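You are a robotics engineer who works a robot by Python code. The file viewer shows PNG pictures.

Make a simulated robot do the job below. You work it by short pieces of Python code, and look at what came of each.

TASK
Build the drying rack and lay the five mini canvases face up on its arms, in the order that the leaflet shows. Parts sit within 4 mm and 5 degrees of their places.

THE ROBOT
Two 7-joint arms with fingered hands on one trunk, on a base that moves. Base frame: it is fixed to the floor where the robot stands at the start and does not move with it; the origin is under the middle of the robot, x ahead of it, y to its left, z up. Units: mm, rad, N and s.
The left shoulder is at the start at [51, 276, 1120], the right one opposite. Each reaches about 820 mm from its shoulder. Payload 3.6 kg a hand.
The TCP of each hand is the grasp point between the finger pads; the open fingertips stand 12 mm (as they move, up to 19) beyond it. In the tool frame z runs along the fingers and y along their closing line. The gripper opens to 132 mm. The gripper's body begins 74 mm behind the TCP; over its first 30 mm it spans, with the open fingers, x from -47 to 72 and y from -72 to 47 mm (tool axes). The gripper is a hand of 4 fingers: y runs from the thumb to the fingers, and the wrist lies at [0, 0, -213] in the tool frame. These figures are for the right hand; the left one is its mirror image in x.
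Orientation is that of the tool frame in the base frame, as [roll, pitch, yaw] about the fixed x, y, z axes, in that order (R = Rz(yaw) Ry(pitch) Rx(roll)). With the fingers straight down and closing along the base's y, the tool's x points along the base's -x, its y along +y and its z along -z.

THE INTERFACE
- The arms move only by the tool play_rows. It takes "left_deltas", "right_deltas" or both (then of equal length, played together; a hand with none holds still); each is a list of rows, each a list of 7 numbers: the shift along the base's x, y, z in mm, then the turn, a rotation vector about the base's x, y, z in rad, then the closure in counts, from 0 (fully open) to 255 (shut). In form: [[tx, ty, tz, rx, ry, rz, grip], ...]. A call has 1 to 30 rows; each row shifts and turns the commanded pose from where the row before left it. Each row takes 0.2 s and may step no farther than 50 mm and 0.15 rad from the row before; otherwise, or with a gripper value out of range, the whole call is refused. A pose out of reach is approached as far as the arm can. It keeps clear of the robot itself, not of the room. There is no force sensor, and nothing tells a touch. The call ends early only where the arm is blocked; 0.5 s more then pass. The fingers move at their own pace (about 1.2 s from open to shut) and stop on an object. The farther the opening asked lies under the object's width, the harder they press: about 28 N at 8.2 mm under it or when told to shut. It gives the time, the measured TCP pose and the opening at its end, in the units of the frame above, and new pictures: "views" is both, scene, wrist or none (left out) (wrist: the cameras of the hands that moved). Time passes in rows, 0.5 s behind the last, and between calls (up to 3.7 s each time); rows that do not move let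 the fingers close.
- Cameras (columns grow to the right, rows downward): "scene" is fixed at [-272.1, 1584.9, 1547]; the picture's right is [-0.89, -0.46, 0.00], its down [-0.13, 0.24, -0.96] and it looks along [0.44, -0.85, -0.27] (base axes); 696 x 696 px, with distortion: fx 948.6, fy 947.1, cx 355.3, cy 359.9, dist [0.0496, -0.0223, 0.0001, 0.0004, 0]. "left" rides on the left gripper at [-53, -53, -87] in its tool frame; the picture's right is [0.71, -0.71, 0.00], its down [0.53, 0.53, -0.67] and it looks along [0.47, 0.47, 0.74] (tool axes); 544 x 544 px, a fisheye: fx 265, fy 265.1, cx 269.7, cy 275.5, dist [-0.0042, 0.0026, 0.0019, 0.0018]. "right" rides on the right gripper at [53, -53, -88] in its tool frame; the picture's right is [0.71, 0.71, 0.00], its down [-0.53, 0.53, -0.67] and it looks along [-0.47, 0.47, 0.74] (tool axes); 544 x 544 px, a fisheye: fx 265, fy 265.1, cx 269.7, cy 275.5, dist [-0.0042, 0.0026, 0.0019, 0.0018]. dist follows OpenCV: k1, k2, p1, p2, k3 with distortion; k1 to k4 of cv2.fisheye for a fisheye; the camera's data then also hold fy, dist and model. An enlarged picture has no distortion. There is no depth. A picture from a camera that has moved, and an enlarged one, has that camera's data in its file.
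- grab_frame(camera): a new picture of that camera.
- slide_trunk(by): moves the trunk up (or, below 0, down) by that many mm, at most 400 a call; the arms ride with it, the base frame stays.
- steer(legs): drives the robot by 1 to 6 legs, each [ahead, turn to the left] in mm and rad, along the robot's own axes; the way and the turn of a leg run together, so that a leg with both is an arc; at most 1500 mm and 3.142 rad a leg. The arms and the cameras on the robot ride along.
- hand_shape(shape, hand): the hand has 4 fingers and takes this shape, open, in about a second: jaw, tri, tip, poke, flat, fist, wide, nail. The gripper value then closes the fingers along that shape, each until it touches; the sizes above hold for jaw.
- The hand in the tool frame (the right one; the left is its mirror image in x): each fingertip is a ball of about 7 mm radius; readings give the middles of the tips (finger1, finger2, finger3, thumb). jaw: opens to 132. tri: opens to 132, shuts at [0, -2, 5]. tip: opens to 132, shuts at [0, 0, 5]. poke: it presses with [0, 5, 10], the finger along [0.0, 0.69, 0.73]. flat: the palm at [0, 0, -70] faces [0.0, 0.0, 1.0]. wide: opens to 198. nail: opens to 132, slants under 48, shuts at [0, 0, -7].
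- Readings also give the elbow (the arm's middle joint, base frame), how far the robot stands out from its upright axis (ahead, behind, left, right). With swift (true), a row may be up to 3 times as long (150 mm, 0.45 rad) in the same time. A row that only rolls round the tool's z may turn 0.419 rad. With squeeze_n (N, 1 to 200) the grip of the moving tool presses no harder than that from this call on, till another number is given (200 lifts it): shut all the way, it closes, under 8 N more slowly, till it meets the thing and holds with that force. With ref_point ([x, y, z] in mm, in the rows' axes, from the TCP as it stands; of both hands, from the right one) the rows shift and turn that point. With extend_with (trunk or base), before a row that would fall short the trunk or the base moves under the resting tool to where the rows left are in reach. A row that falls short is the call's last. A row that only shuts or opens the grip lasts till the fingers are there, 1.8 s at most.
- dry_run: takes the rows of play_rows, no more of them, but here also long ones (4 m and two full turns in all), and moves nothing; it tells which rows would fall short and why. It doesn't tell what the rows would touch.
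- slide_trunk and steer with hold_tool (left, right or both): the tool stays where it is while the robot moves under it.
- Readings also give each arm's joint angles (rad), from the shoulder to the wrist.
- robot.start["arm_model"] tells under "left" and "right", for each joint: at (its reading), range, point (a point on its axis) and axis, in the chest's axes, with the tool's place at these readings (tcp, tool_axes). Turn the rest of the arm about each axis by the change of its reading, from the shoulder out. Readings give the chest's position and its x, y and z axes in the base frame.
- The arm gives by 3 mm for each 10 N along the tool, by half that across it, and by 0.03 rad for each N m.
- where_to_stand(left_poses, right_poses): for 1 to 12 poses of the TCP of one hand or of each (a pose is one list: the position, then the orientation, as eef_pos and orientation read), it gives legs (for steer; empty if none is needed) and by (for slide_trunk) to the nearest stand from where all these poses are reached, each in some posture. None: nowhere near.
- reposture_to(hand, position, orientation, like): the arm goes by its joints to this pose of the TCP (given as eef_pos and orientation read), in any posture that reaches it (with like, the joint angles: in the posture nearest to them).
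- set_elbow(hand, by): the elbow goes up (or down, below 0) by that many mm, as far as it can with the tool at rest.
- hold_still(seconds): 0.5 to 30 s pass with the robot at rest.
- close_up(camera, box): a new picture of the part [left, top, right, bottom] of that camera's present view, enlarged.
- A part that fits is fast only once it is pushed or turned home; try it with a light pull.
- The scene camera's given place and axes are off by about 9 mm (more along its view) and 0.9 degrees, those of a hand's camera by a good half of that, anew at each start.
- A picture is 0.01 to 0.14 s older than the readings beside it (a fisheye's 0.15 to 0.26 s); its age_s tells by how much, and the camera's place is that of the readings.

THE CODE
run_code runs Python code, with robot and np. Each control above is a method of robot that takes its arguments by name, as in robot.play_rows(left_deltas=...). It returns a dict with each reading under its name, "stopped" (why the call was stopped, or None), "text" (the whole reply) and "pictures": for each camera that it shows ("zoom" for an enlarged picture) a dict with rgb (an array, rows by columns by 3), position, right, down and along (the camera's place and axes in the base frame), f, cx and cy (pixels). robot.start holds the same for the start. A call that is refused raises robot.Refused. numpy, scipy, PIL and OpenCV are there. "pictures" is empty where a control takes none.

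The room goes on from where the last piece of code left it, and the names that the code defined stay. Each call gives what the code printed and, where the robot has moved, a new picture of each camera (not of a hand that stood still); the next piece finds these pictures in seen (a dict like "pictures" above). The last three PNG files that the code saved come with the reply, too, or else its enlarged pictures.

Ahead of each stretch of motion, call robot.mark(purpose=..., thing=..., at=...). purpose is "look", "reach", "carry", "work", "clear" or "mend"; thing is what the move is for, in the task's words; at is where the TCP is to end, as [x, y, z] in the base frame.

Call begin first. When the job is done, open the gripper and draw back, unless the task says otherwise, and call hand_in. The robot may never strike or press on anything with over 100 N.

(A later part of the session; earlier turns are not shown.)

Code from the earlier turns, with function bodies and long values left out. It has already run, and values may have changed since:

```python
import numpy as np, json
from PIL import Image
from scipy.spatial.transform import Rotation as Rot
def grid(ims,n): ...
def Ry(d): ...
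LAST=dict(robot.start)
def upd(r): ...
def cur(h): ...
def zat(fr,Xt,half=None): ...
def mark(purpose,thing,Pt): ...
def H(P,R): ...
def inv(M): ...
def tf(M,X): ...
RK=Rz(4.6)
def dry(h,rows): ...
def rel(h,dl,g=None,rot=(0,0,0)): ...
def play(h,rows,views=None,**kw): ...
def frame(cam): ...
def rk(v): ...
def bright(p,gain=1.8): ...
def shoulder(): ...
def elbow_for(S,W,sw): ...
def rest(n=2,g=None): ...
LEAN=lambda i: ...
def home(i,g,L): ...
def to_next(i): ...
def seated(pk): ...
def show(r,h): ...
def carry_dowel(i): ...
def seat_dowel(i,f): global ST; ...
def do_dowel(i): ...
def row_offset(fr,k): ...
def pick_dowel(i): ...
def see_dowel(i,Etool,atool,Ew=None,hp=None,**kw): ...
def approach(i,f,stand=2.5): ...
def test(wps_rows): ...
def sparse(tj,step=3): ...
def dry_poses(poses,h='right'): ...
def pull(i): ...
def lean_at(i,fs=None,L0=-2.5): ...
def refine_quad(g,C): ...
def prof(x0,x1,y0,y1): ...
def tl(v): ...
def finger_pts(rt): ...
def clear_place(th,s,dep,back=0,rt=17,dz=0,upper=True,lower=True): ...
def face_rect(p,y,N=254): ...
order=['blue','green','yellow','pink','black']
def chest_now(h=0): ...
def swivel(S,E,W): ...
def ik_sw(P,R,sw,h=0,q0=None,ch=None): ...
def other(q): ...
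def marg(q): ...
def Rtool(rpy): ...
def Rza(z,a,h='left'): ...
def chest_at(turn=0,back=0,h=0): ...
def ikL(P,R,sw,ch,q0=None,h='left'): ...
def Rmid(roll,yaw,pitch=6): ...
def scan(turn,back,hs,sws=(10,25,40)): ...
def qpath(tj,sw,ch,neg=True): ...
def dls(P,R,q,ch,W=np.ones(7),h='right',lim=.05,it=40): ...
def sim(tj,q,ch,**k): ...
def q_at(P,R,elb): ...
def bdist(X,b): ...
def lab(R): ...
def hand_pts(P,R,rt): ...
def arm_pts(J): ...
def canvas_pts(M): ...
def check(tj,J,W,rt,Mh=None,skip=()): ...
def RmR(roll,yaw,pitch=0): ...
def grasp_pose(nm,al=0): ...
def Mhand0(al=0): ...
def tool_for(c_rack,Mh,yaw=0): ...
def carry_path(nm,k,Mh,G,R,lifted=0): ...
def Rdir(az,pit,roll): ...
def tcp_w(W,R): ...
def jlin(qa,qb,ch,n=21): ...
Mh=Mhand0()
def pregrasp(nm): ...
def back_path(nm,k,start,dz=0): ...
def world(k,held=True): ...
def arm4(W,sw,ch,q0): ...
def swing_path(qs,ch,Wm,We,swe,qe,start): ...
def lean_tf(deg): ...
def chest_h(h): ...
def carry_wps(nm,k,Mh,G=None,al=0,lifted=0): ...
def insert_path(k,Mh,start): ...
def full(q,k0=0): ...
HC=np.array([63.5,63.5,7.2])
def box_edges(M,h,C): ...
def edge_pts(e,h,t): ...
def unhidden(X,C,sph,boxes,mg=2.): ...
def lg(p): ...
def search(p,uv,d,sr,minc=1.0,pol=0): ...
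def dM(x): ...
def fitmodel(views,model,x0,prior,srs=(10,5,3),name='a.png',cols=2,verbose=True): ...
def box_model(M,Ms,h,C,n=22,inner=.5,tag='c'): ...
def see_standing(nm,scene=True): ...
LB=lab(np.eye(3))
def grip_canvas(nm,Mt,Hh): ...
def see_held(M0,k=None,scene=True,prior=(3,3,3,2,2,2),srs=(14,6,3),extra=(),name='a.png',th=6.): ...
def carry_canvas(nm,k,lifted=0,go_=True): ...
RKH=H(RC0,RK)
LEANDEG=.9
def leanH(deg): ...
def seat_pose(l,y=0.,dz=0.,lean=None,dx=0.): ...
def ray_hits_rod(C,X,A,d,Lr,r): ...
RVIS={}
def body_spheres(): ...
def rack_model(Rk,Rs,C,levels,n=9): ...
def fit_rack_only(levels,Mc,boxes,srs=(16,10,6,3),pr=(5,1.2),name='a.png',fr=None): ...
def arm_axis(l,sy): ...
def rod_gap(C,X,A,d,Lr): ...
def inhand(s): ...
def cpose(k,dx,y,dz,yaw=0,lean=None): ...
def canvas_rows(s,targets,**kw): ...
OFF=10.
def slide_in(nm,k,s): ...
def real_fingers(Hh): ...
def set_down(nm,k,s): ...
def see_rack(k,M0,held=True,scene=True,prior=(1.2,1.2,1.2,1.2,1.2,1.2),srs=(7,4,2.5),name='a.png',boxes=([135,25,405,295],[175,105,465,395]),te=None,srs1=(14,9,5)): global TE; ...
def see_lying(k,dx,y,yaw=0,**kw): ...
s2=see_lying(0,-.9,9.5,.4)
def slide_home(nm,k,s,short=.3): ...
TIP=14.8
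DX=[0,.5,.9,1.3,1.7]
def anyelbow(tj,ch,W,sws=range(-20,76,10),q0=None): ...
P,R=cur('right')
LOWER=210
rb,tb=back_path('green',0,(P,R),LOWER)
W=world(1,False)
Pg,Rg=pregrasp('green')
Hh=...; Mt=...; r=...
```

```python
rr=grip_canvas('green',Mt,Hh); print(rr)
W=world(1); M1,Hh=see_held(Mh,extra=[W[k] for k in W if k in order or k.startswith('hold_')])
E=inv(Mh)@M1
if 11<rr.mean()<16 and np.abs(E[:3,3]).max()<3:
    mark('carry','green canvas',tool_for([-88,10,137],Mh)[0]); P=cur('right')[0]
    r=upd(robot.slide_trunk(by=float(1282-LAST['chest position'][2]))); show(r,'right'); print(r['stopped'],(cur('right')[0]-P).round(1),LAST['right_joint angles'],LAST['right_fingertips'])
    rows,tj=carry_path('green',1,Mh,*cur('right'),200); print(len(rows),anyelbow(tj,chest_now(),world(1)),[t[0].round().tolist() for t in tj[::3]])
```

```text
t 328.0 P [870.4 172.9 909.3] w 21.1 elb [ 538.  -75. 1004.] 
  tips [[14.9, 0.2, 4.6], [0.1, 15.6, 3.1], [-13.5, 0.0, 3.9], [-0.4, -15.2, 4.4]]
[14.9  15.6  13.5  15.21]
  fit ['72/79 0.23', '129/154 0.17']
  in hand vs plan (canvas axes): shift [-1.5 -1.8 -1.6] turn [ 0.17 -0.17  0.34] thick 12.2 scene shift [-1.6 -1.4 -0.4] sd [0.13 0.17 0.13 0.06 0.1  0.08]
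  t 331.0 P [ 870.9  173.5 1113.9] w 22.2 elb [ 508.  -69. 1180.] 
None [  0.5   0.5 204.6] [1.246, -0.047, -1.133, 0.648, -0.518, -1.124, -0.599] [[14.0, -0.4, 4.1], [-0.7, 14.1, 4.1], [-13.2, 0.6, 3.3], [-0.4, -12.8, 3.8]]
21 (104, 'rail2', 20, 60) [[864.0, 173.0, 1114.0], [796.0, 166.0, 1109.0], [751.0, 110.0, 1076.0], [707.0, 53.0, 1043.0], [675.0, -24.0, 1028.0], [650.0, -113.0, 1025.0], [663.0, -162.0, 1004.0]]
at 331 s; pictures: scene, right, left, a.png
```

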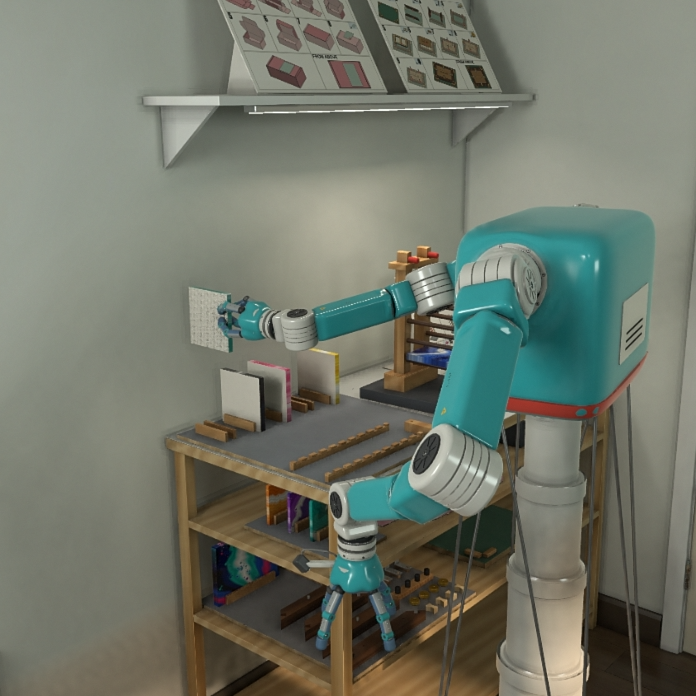

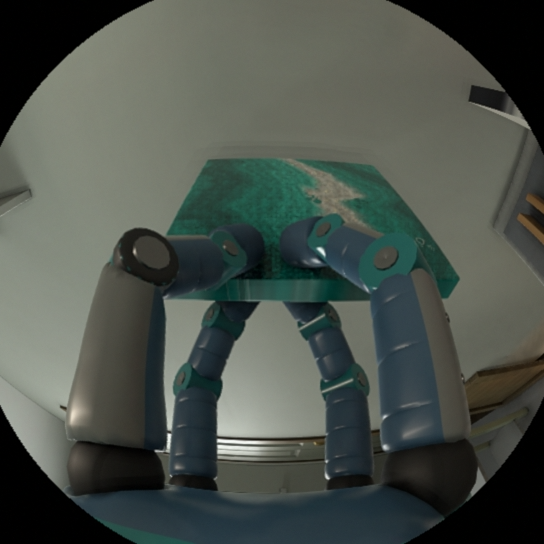

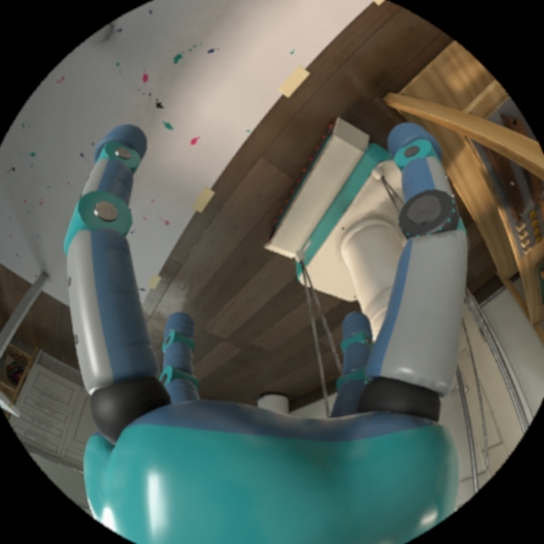

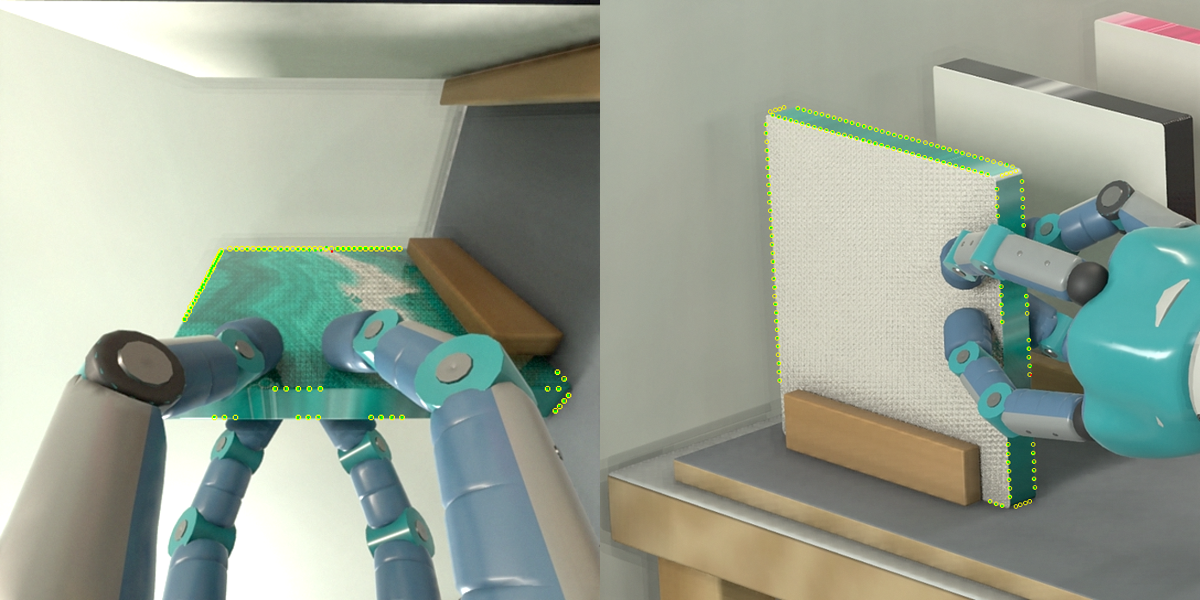

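```python
def scene_check(ks,name='b.png',hand_=True):
    RVIS.clear(); fs=frame('scene'); n=max(ks)+1; c,d=body_spheres(); cc,Rc=chest_now(); a,b=hand_pts(*cur('right'),20); sph=(np.r_[a,c],np.r_[b+1,d-4]); out=[]; ims=[]
    for k in ks:
        p=zat(fs,seat_pose(k)[:3,3]+[5,0,5],50); lv=[l for l in range(5) if k-1<=l<=k+1]
        def poses(x):
            S=H(x[7:10],np.eye(3)); return S@seat_pose(k,lean=LEANDEG+x[10])@dM(x),S@RKH@leanH(LEANDEG+x[10]),S
        def bx(x):
            Mc,Rk,S=poses(x); return [(Mc[:3,3],Mc[:3,:3],HC-1.6)]+[((S@seat_pose(l))[:3,3],RK,HC+1) for l in range(n) if l!=k]+[(tf(Rk,[0,0,312]),RK,[25,75,7]),(cc+[0,0,-10],Rc,[122,215,160])]
        def model(x,vi,C,xs):
            Mc,Rk,_=poses(x); Ms,Rs,_=poses(xs); b=rack_model(Rk,Rs,C,lv,n=14); a=box_model(Mc,Ms,HC+[0,0,x[6]],C,n=36); key=('s',k,tuple(xs.round(5)))
            if key not in RVIS:
                Xs=tf(inv(Rs),box_model(Ms,Ms,HC,C,n=36)[0]); c_=tf(inv(Rs),C); w=np.ones(len(Xs))
                for l in range(5):
                    for sy in(1,-1): g,t,Lx=rod_gap(c_,Xs,*arm_axis(l,sy),150); w[(g<7.5)&(t<Lx)&(t>0)]=0; w[(np.abs(a[1]@RK[:,0])>.7)&(a[2]>.9)&(np.abs(g-6)<1.3)]=0
                w[~unhidden(Xs,c_,None,[([0,45,190],np.eye(3),[15,15,150])],mg=1)]=0; RVIS[key]=w
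            w=np.r_[a[2]*RVIS[key],b[2]*np.array([t[2:]!=(15,15) for t in b[3]])]; ok=w>0
            return np.r_[a[0],b[0]][ok],np.r_[a[1],b[1]][ok],w[ok],None
        x0=np.zeros(11); x0[2]=-.7; x0[4]=-.5
        x,sd,o=fitmodel([dict(p=p,sph=sph,boxes=bx,gain=1.5)],model,x0,[2,2,.35,.2,.4,1.5,.2,.5,.5,.5,.08],srs=(7,4,2.5),name=None); ims+=o['ims']
        print('  ',order[k],'vs seat',x[:6].round(2),'sd',sd[:6].round(2),'lean',round(LEANDEG+x[10],2),'shift',x[7:10].round(1)); out.append(x)
    grid(ims,min(3,len(ims))).save(name); return out
scene_check([0])
def carry_canvas(nm,k,lifted=0):
    P,R=cur('right'); rows,tj=carry_path(nm,k,Mh,P,R,lifted); W=world(k)
    c=check(tj,None,W,16); ca=anyelbow(tj,chest_now(),W); cc=check(tj[(0 if lifted else 3):],None,W,16,Mh)['canvas']; print('  ',c,ca,cc)
    t2=insert_path(k,Mh,tj[-1])[1]; ok=dry('right',rows) and dry_poses(tj[1::2]+t2[1::2]+t2[-1:])
    if not(ok and ca[0]>8 and c['hand'][0]>8 and cc[0]>4): return None
    mark('carry',nm+' canvas',tool_for([-88,10,87+50*k],Mh)[0]); r=play('right',rows+rest(2),views='none'); print('  q',LAST['right_joint angles'],np.array(LAST['right_fingertips']).round(1).tolist())
    return None if r.get('bad') else r
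r=carry_canvas('green',1,200)
if r is not None: TE=np.array([-1.5,2,2,0,0,0.]); s=see_rack(1,M1,prior=(1.5,1.5,1.5,1.5,1.5,1.5),srs=(10,6,4,2.5)); inhand(s)
```

```text
fit ['110/135 0.36']
   blue vs seat [-0.91 -0.43 -0.71 -0.02 -0.72 -0.29] sd [0.71 1.04 0.3  0.18 0.21 0.5 ] lean 0.88 shift [ 0.1 -0.   0.4]
   {'hand': (108.7, 'pegblock', 20)} (104, 'rail2', 20, 60) (32.9, 'arm1_1', 20)
21 rows; every row is in reach
15 rows; every row is in reach
  t 337.3 P [ 669.2 -169.6  999.5] w 22.1 elb [ 547. -103. 1240.] 
  q [1.517, 0.136, -2.412, 1.127, 1.557, -2.023, -1.089] [[14.0, -0.4, 4.1], [0.0, 12.9, 2.9], [-13.2, 0.6, 3.3], [-0.4, -12.8, 3.8]]
  fit ['198/267 0.36', '173/267 0.35', '126/141 0.32']
  canvas vs seat [-29.41 155.1   14.44  -1.06   0.25   6.2 ] thick 11.4 lean 0.96 tool err [-1.18  1.33  2.14 -0.17  0.25  0.28] sd [0.1  0.12 0.08 0.06 0.09 0.09]
  in hand [-1.1  0.8 -0.7] [-1.44 -1.19  0.02]
at 337 s; pictures: scene, right, b.png, a.png
```

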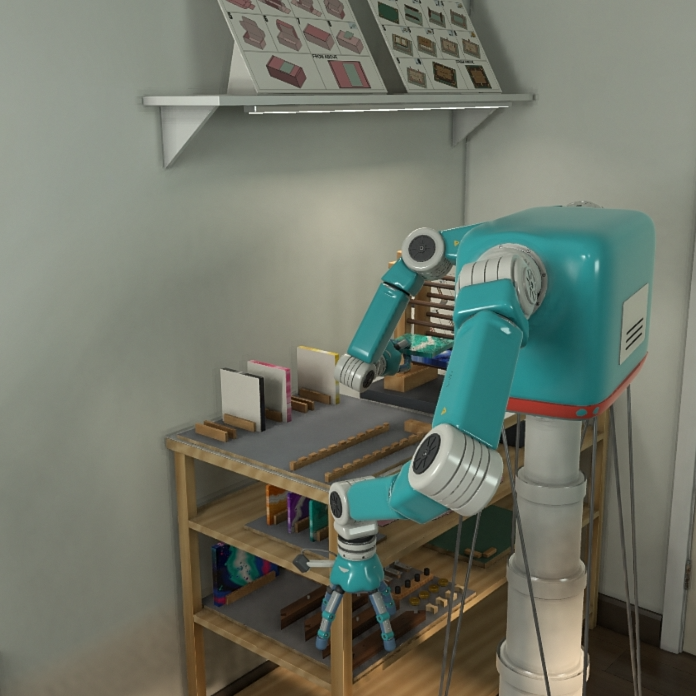

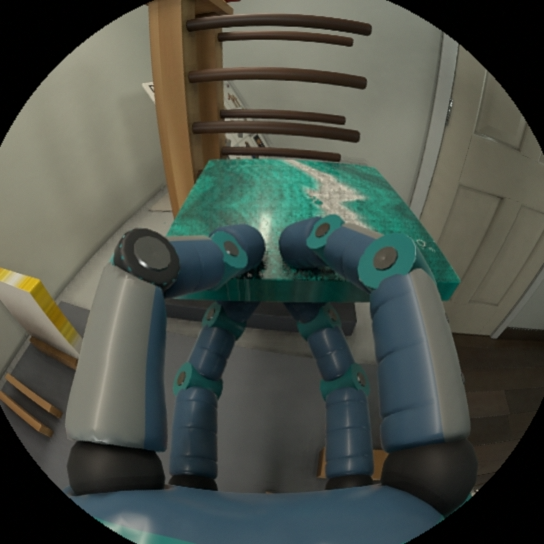

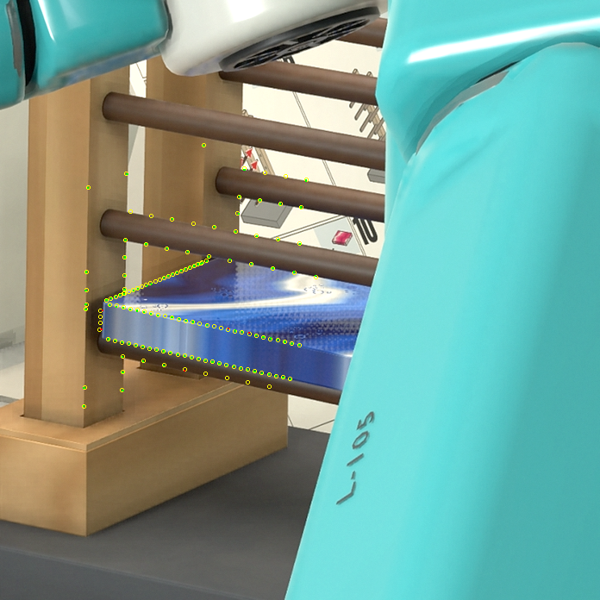

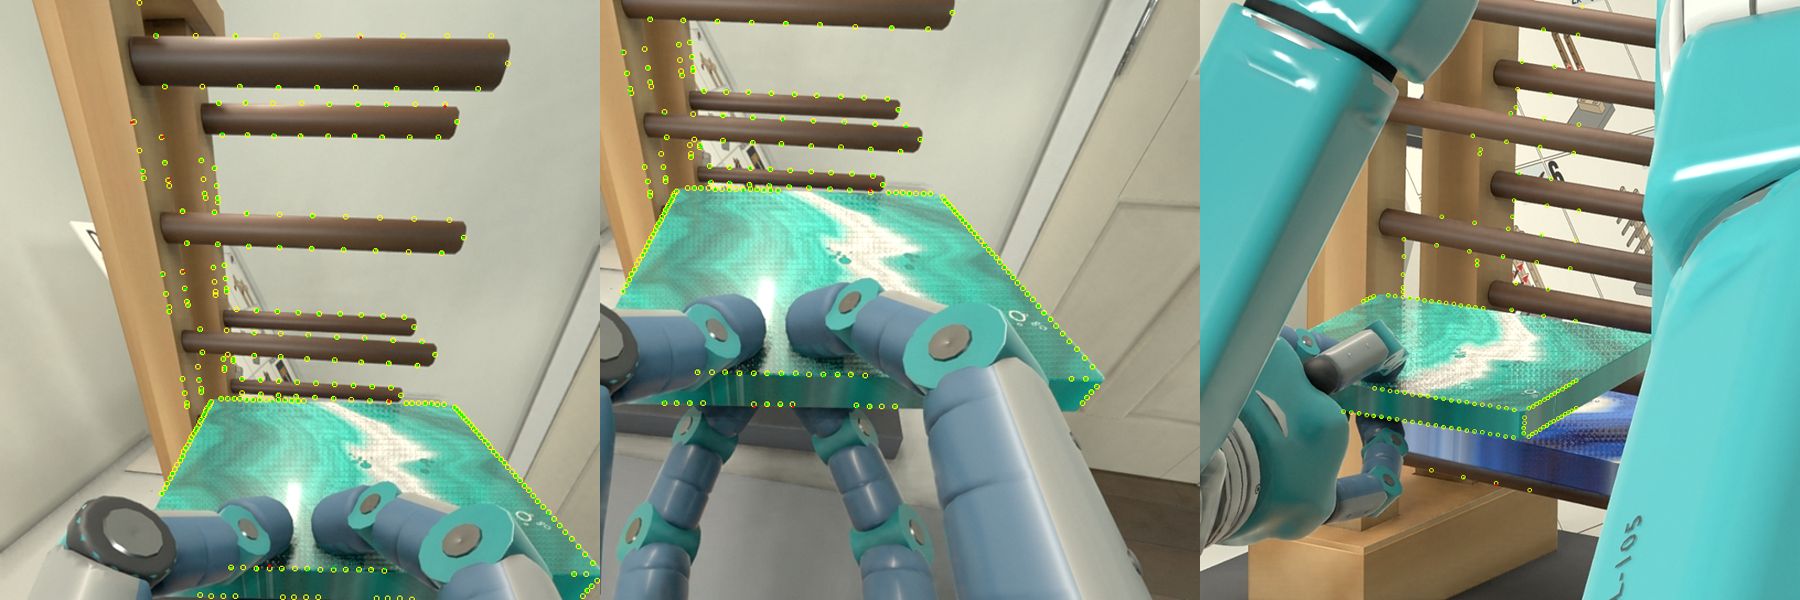

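```python
def set_down(nm,k,s):
    Mc=cpose(k,DX[k]+.3,OFF,-.8,0,s['lean'])@H(np.zeros(3),Ry(-.4)); rows,tj=canvas_rows(s,[Mc],vmax=4,acc=3,vend=2); P,R=tj[-1]
    r=play('right',rows+[rel('right',[0,0,0],g=180)],views='none')
    if r.get('bad'): return None
    Pp=tf(Mc,[0,63.5+TIP+4.5,0]); mark('work',nm+' canvas slid home',tf(Mc,[0,63.5+TIP-OFF,0])); d=Pp-P; dy=Mc[:3,1]*(d@Mc[:3,1]); dr=d-dy
    rows=[rel('right',dy*.35,g=180),rel('right',dy*.45+dr*.4,g=180),rel('right',dy*.2+dr*.6,g=200),rel('right',[0,0,0],g=255)]
    r=play('right',rows,views='none')
    return see_lying(k,DX[k],OFF)
def slide_in(nm,k,s):
    rows,tj=canvas_rows(s,[cpose(k,-12,80,10 if k<4 else 6,2,s['lean']),cpose(k,-1,OFF+.5,4 if k<4 else 3,0,s['lean'])],vmax=22,acc=9,vend=6,blend=30)
    c=check(tj,None,world(k),15); print('  ',c,anyelbow(tj,chest_now(),world(k)))
    if not dry('right',rows): return None
    r=play('right',rows+rest(2),views='none'); print('  q',LAST['right_joint angles'])
    return None if r.get('bad') else see_rack(k,s['Mh'],prior=(.6,.6,.6,.6,.6,.5),name='b.png')
def sane(s1,k): return s1 is not None and abs(s1['e'][0])<4 and abs(s1['e'][1]-OFF)<4 and 0<s1['e'][2]<9 and np.abs(s1['e'][3:]).max()<2
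s1=slide_in('green',1,s)
if sane(s1,1): inhand(s1); s2=set_down('green',1,s1)
```

```text
{'hand': (4.4, 'arm1_1', 9)} (74, 'arm4_1', 9, 40)
10 rows; every row is in reach
  t 340.2 P [ 714.4 -312.8  991.7] w 21.2 elb [ 572. -194. 1242.] 
  q [1.431, 0.41, -2.478, 1.094, 1.415, -1.852, -1.175]
  fit ['97/196 0.31', '88/196 0.30', '50/66 0.48']
  canvas vs seat [-1.13  9.39  3.96  0.36 -0.12 -0.13] thick 11.9 lean 0.95 tool err [-0.79  1.6   1.9   0.28  0.18  0.15] sd [0.17 0.14 0.17 0.21 0.23 0.25]
  in hand [-1.   1.  -0.9] [-1.52 -1.2   0.06]
  t 342.1 P [ 717.  -312.8  986. ] w 39.6 elb [ 572. -195. 1232.] 
  t 344.8 P [ 699.1 -287.7  982. ] w 0.1 elb [ 570. -184. 1234.] 
  fit ['131/230 0.24', '121/230 0.20', '46/57 0.40']
  canvas vs seat [ 0.32  9.77 -0.52 -0.06 -0.01 -1.08] thick 15.2 lean 0.93 tool err [-0.41  1.5   2.37  0.1   0.15 -0.02] sd [0.27 0.29 0.16 0.12 0.17 0.21]
  TCP vs canvas [-1.26 83.64 -1.05]
at 345 s; pictures: scene, right, b.png, a.png
```

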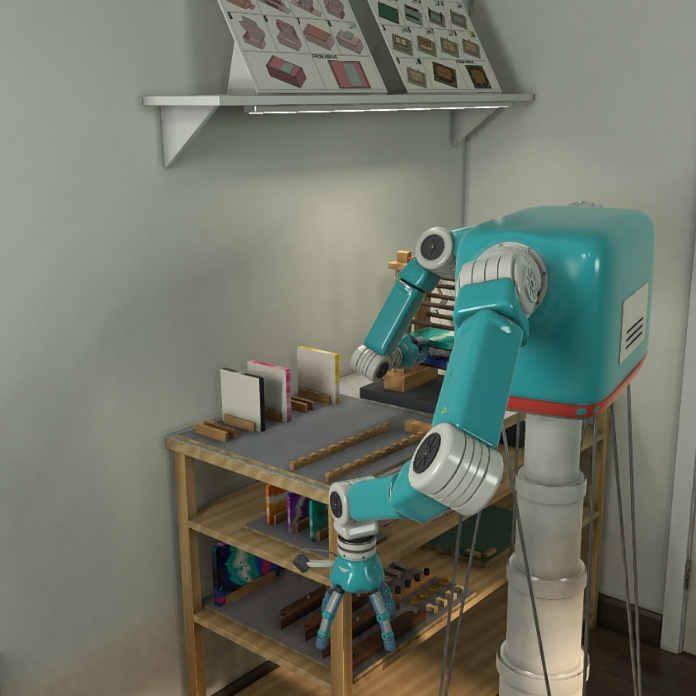

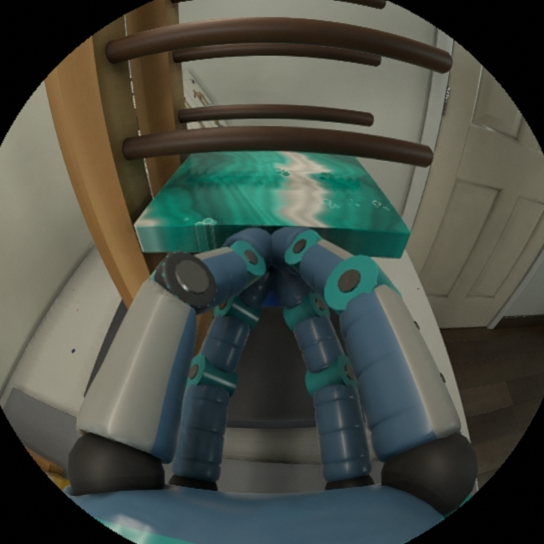

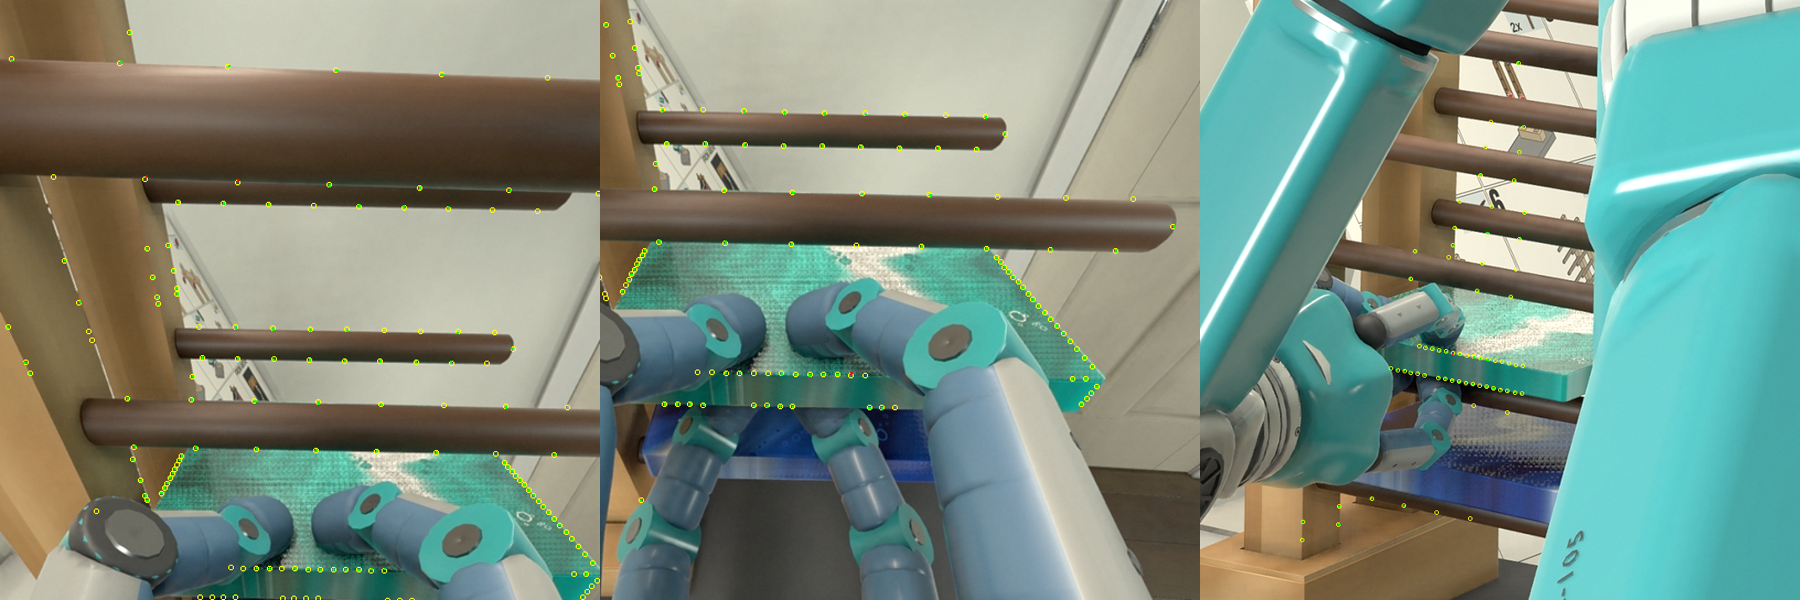

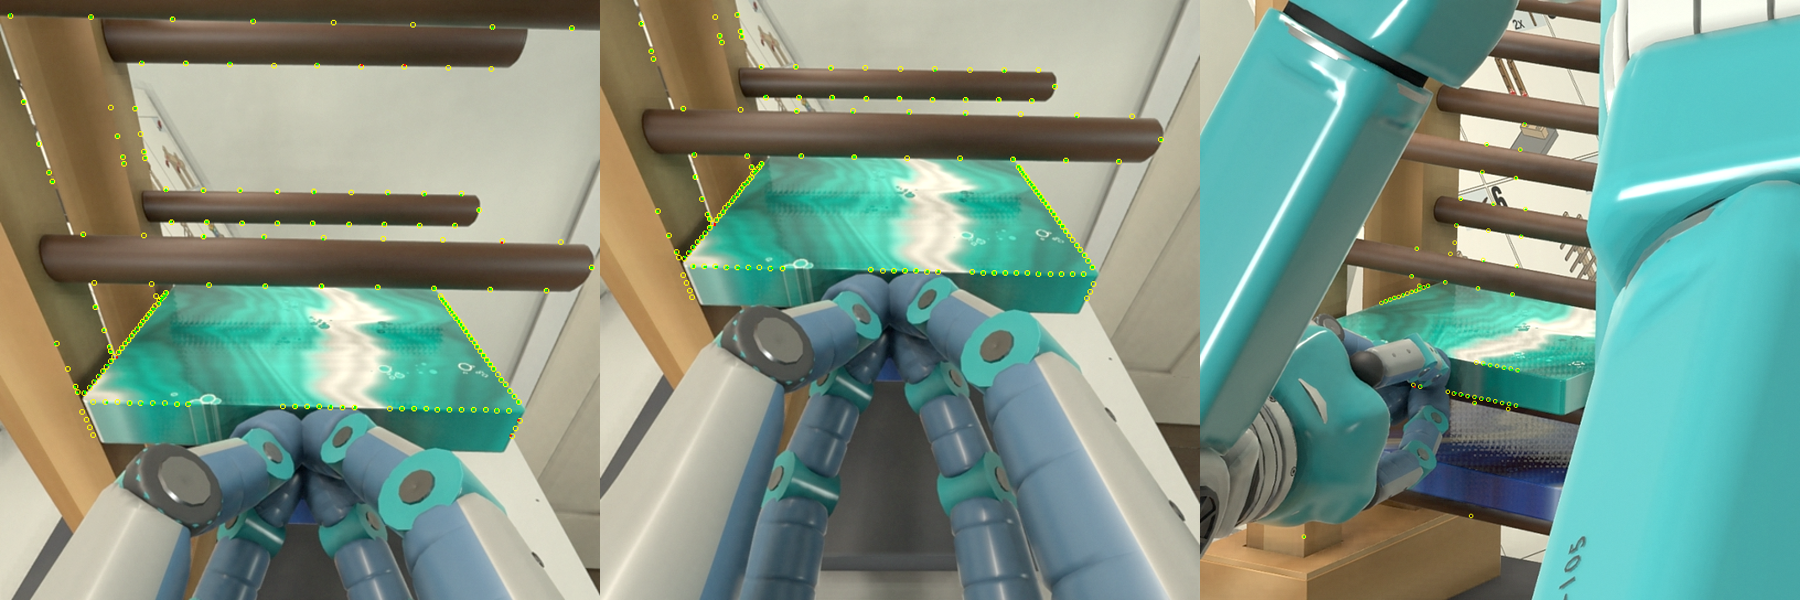

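```python
def homed(s,k): return s is not None and abs(s['e'][0]-DX[k]*.5)<2.2 and abs(s['e'][1])<1.7 and abs(s['e'][5])<2.5
s3=slide_home('green',1,s2,short=.1); Image.open('a.png').save('b.png')
def to_canvas(nm,k,lower=0):
    rb,tb=back_path(nm,k-1,cur('right'),lower); rb+=rest(1,160); W=world(k,False); c=check(tb[2:],None,W,30); ca=anyelbow(tb,chest_now(),W); print('  ',c,ca)
    if c['hand'][0]<8 or ca[0]<8 or not dry('right',rb): return False
    mark('reach',nm+' canvas',grasp_pose(nm)[0]); r=play('right',rb,views='none'); print('  q',LAST['right_joint angles']); return not r.get('bad')
print(anyelbow([pregrasp('yellow'),grasp_pose('yellow')],chest_now(),{k:v for k,v in world(2).items() if 'rail' not in k and k!='tray' and k!='pegblock'}))
if homed(s3,1) and to_canvas('yellow',2):
    Mt,Hh,x=see_standing('yellow'); print(LB.T@Mt[:3,3], np.degrees(Rot.from_matrix(Mt[:3,:3]@Mh[:3,:3].T).as_rotvec())@LB)
```

```text
slide 15.0
  t 346.3 P [ 702.2 -301.7  984.5] w 0.1 elb [ 572. -196. 1235.] 
  fit ['102/203 0.24', '102/203 0.24', '35/48 0.42']
  canvas vs seat [ 0.81 -1.31 -0.57 -0.2  -0.39  0.92] thick 15.2 lean 0.91 tool err [-0.91  0.78  1.78  0.04  0.32  0.02] sd [0.24 0.23 0.19 0.14 0.15 0.24]
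  TCP vs canvas [ 2.33 79.75  0.17]
(41, 'arm4_1', 0, 40)
   {'hand': (26.6, 'yellow', 20)} (15, 'pegblock', 22, 70)
24 rows; every row is in reach
  t 351.3 P [ 825.7 -167.4  907.2] w 48.0 elb [ 542. -283. 1163.] 
  q [1.084, 0.611, -2.162, 1.232, -0.386, -1.429, 0.319]
  fit ['44/48 0.28', '101/116 0.27']
  canvas dx [ 0.12 -2.32  0.49  0.4   0.04  0.11] half thickness 7.17 hand-view shift [ 1.1  0.4 -0.7] sd [0.28 0.68 0.73 0.09 0.12 0.09 0.09]
[-16.02  -0.82 104.91] [ 0.62 -0.07 -0.08]
at 351 s; pictures: scene, right, b.png, a.png
```

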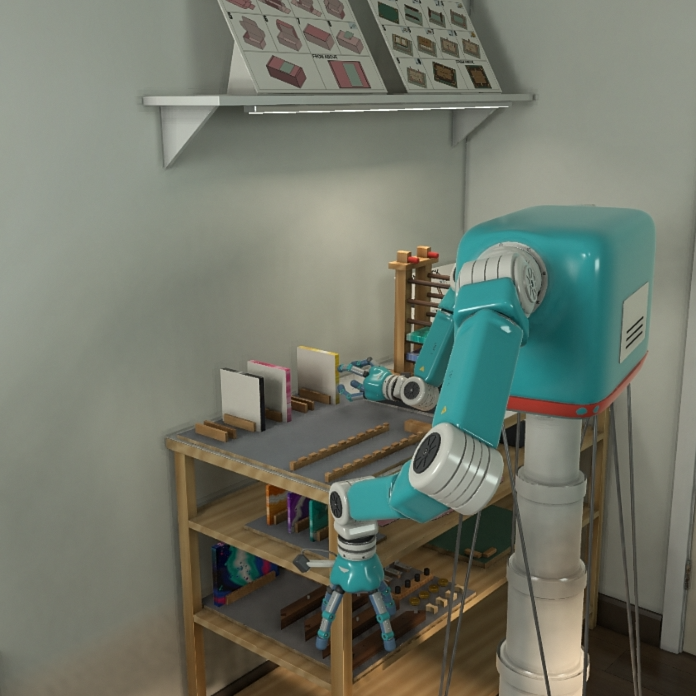

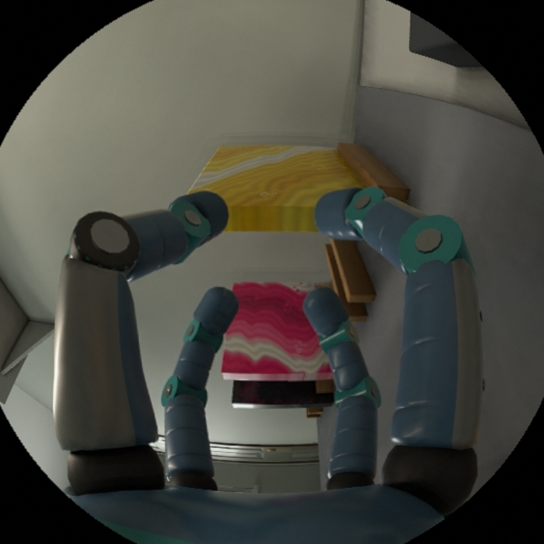

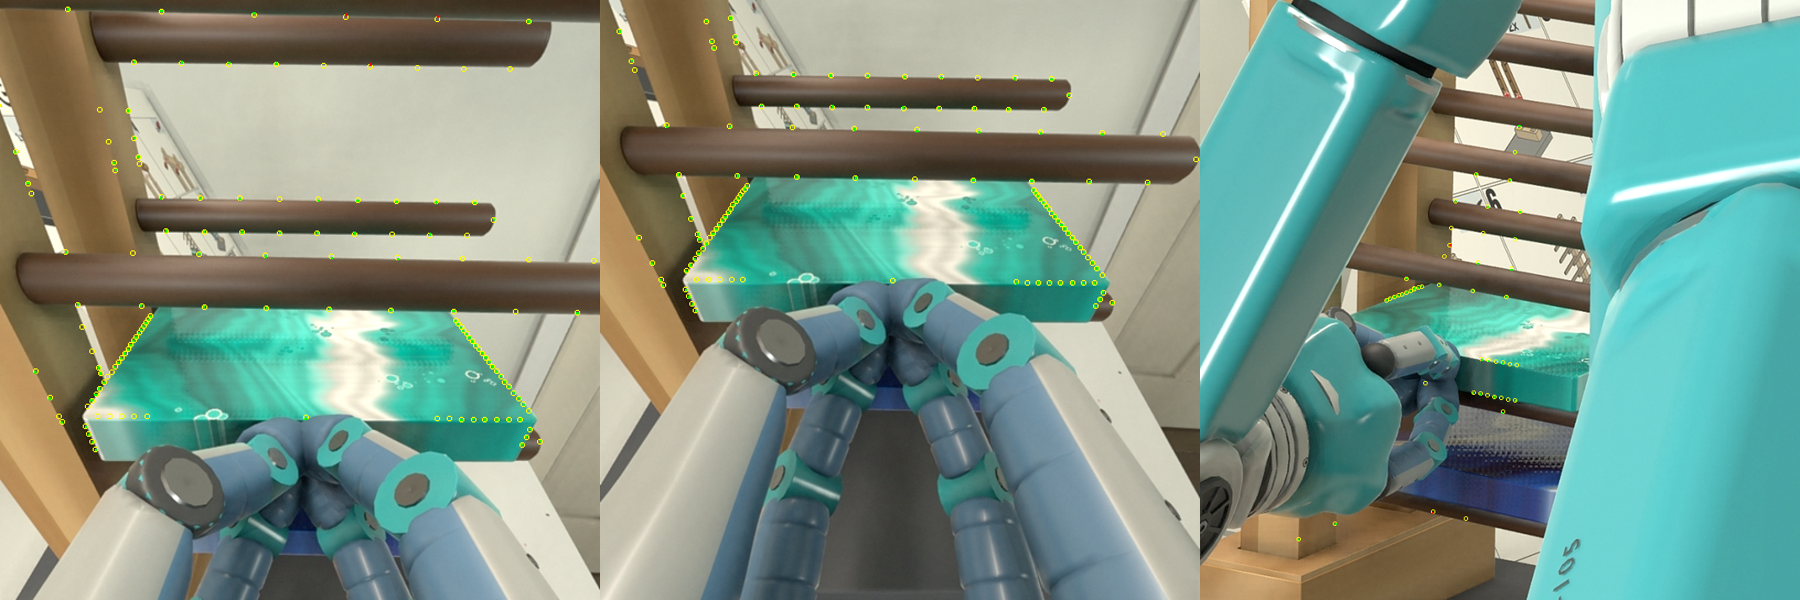

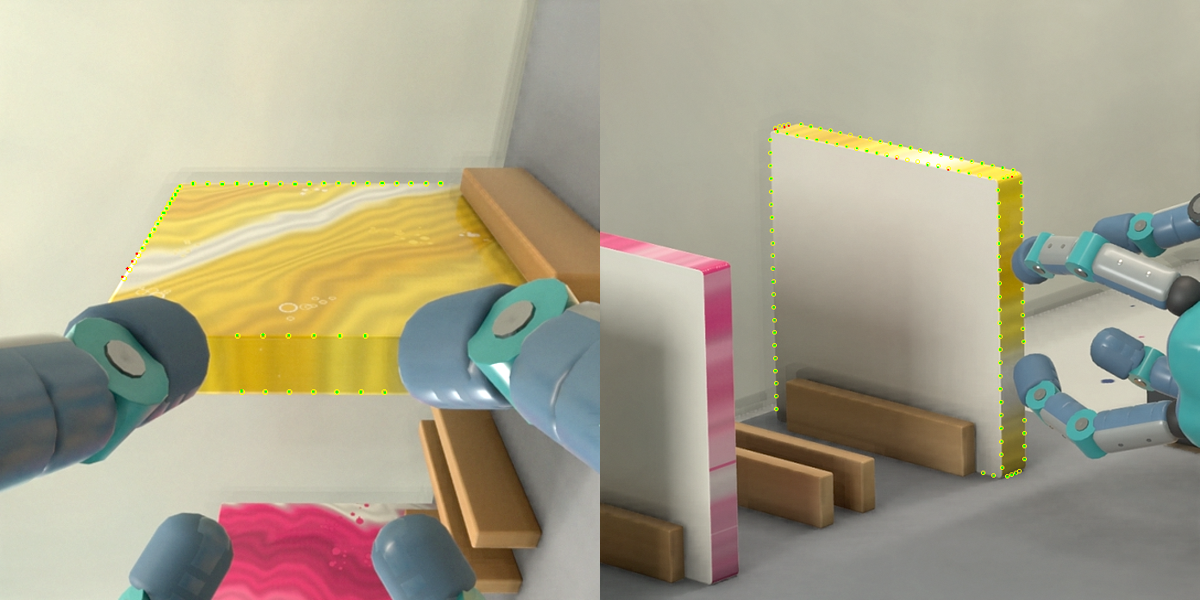

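```python
TIP=15.9
def take(nm,k,Mt,Hh):
    rr=grip_canvas(nm,Mt,Hh); W=world(k); M1,Hh=see_held(Mh,extra=[W[j] for j in W if j in order or j.startswith('hold_')],name='b.png'); E=inv(Mh)@M1
    return M1 if 11<rr.mean()<16 and np.abs(E[:3,3]).max()<3 else None
def look_pre(k,M1):
    global TE
    TE=np.array([-1.3,1.6,2,0,0,0.]); s=see_rack(k,Mh@dM(np.array([-1,.6,-.5,-1.3,-1.1,0])),prior=(1.5,1.5,1.5,1.5,1.5,1.5),srs=(10,6,4,2.5)); inhand(s); return s
M1=take('yellow',2,Mt,Hh)
if M1 is not None and carry_canvas('yellow',2) is not None: s=look_pre(2,M1)
```

```text
t 354.2 P [ 872.8 -167.4  906. ] w 20.8 elb [ 540. -265. 1154.] 
  tips [[14.7, 0.0, 3.6], [-0.1, 14.6, 3.7], [-15.4, -1.1, 3.4], [-0.9, -14.3, 4.2]]
  fit ['66/89 0.30', '140/165 0.27']
  in hand vs plan (canvas axes): shift [ 1.1  0.5 -2.2] turn [ 0.64  0.01 -0.15] thick 12.5 scene shift [-1.7 -1.4  0.5] sd [0.15 0.21 0.15 0.07 0.11 0.07]
   {'hand': (28.0, 'block', 0)} (30, 'pegblock', 0, -20) (32.9, 'arm2_1', 21)
25 rows; every row is in reach
17 rows; every row is in reach
  t 359.8 P [ 669.7 -170.4 1047.7] w 20.6 elb [ 551. -104. 1292.] 
  q [1.67, 0.175, -2.443, 1.293, 1.642, -1.998, -1.068] [[13.0, 0.2, 3.2], [0.3, 13.3, 3.3], [-14.1, 0.3, 4.0], [-0.3, -11.8, 3.1]]
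  fit ['160/221 0.27', '160/221 0.25', '124/160 0.36']
  canvas vs seat [-25.89 156.54  13.43  -1.3    0.5    6.56] thick 11.5 lean 0.94 tool err [-1.34  2.02  2.14 -0.19  0.11 -0.21] sd [0.09 0.11 0.09 0.06 0.1  0.09]
  in hand [ 1.3  2.5 -0.6] [-1.27 -1.02  0.36]
at 360 s; pictures: scene, right, b.png, a.png
```

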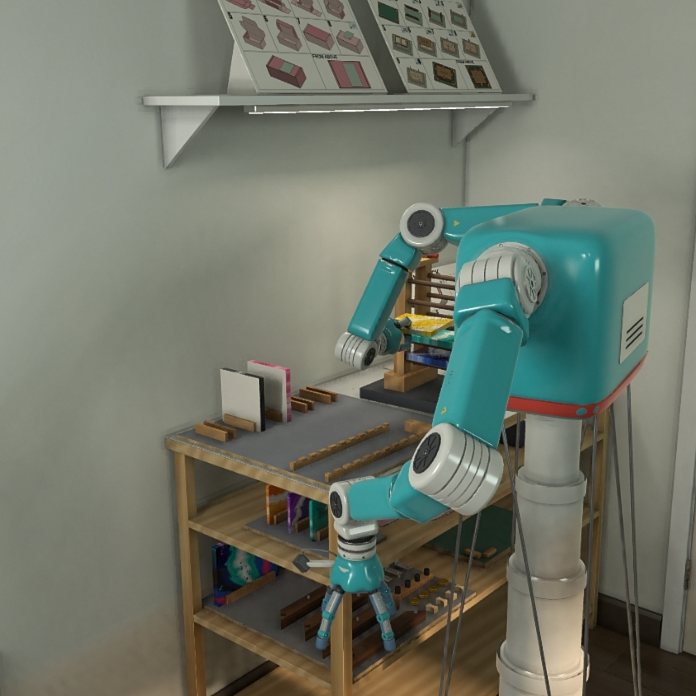

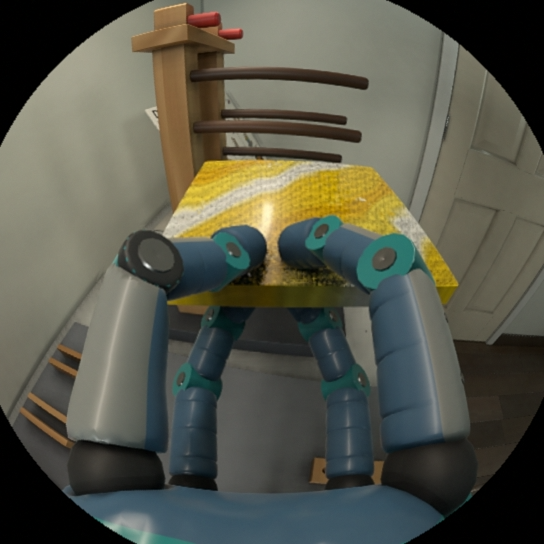

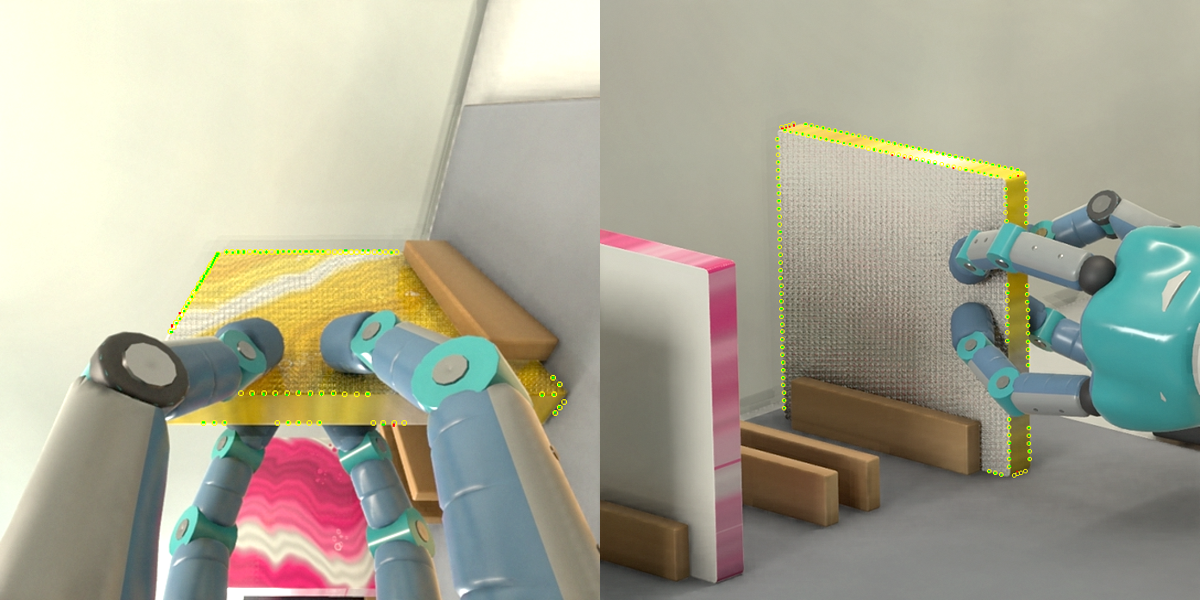

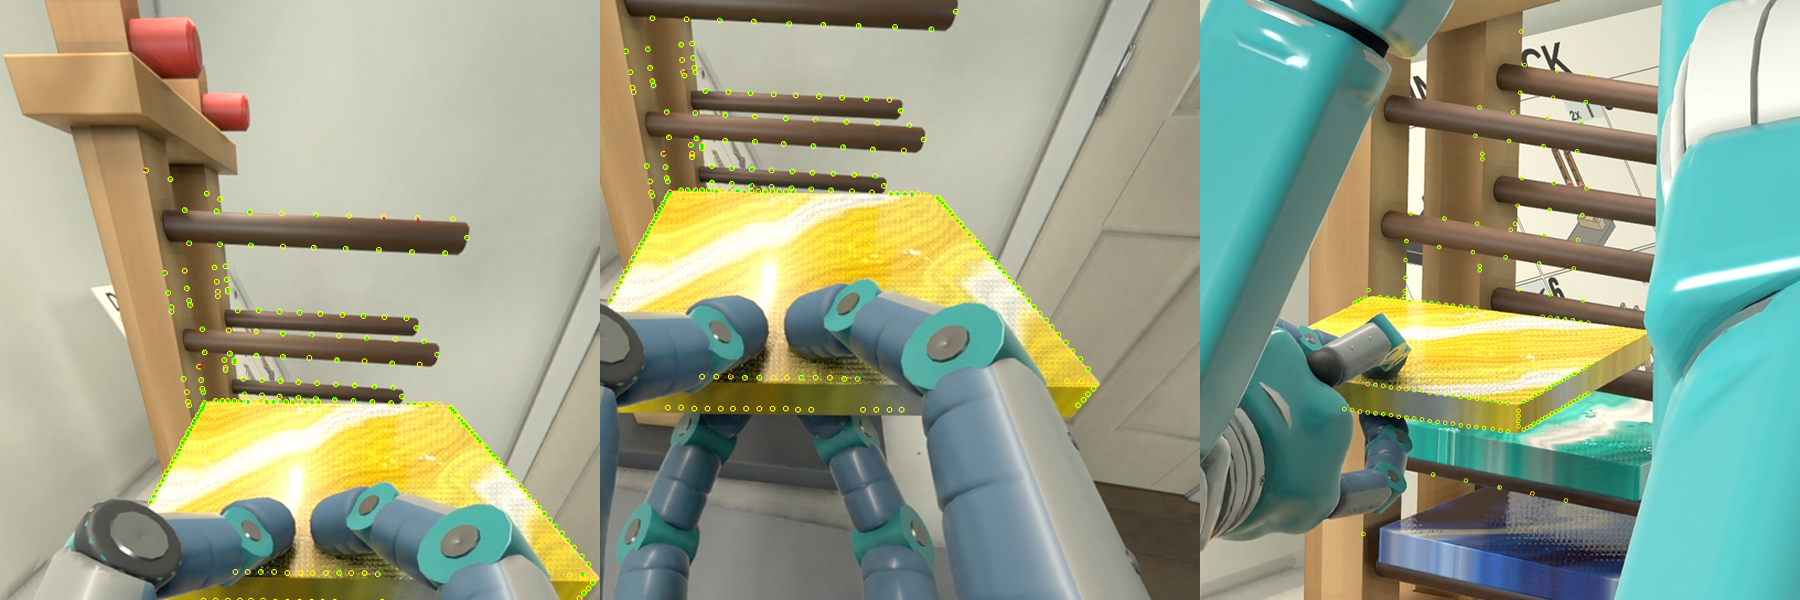

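```python
s=see_rack(2,s['Mh']@dM(np.array([0,1.6,0,0,0,0])),prior=(1.5,1.5,1.5,1.5,1.5,1.5),srs=(8,6,4,2.5)); inhand(s)
```

```text
fit ['165/227 0.17', '174/227 0.22', '146/161 0.33']
  canvas vs seat [-26.68 157.76  13.75  -1.43   0.58   6.59] thick 11.4 lean 0.92 tool err [-1.85  1.62  2.46 -0.1   0.27 -0.08] sd [0.1  0.13 0.08 0.05 0.1  0.1 ]
  in hand [ 1.2  4.1 -0.5] [-1.51 -1.05  0.26]
at 360 s; pictures: a.png
```

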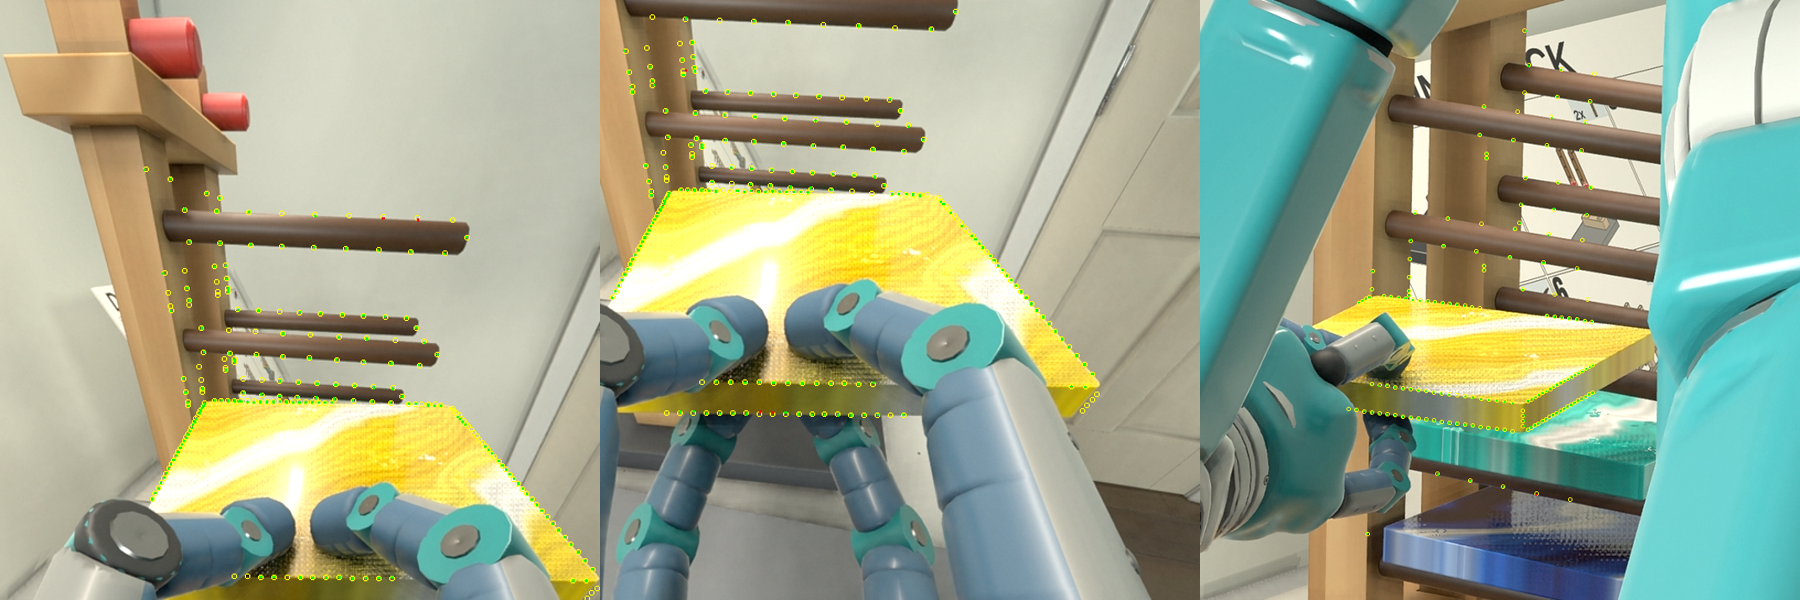

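```python
OFF=12.5
s1=slide_in('yellow',2,s)
if sane(s1,2): inhand(s1); s2=set_down('yellow',2,s1)
```

```text
{'hand': (3.6, 'arm2_1', 9)} (114, 'arm4_1', 9, 50)
10 rows; every row is in reach
  t 362.7 P [ 713.8 -313.1 1040.8] w 20.7 elb [ 578. -196. 1294.] 
  q [1.588, 0.463, -2.529, 1.281, 1.477, -1.85, -1.143]
  fit ['96/157 0.15', '90/157 0.16', '54/71 0.34']
  canvas vs seat [ 0.38 12.31  3.47 -0.11 -0.19  0.3 ] thick 11.8 lean 0.94 tool err [-0.83  1.16  1.72  0.08  0.34  0.1 ] sd [0.18 0.17 0.14 0.19 0.23 0.22]
  in hand [ 1.1  4.  -0.6] [-1.65 -1.28  0.3 ]
  t 364.5 P [ 715.6 -314.1 1035.9] w 39.5 elb [ 577. -194. 1288.] 
  t 367.0 P [ 699.  -285.4 1035. ] w 0.2 elb [ 574. -179. 1288.] 
  fit ['125/171 0.39', '119/171 0.38', '60/70 0.23']
  canvas vs seat [ 1.22 12.54 -0.21 -0.19 -0.68 -1.35] thick 15.1 lean 0.92 tool err [-0.53  1.78  2.08  0.1   0.39 -0.03] sd [0.31 0.31 0.15 0.13 0.16 0.21]
  TCP vs canvas [-1.73 83.9   0.37]
at 367 s; pictures: scene, right, b.png, a.png
```

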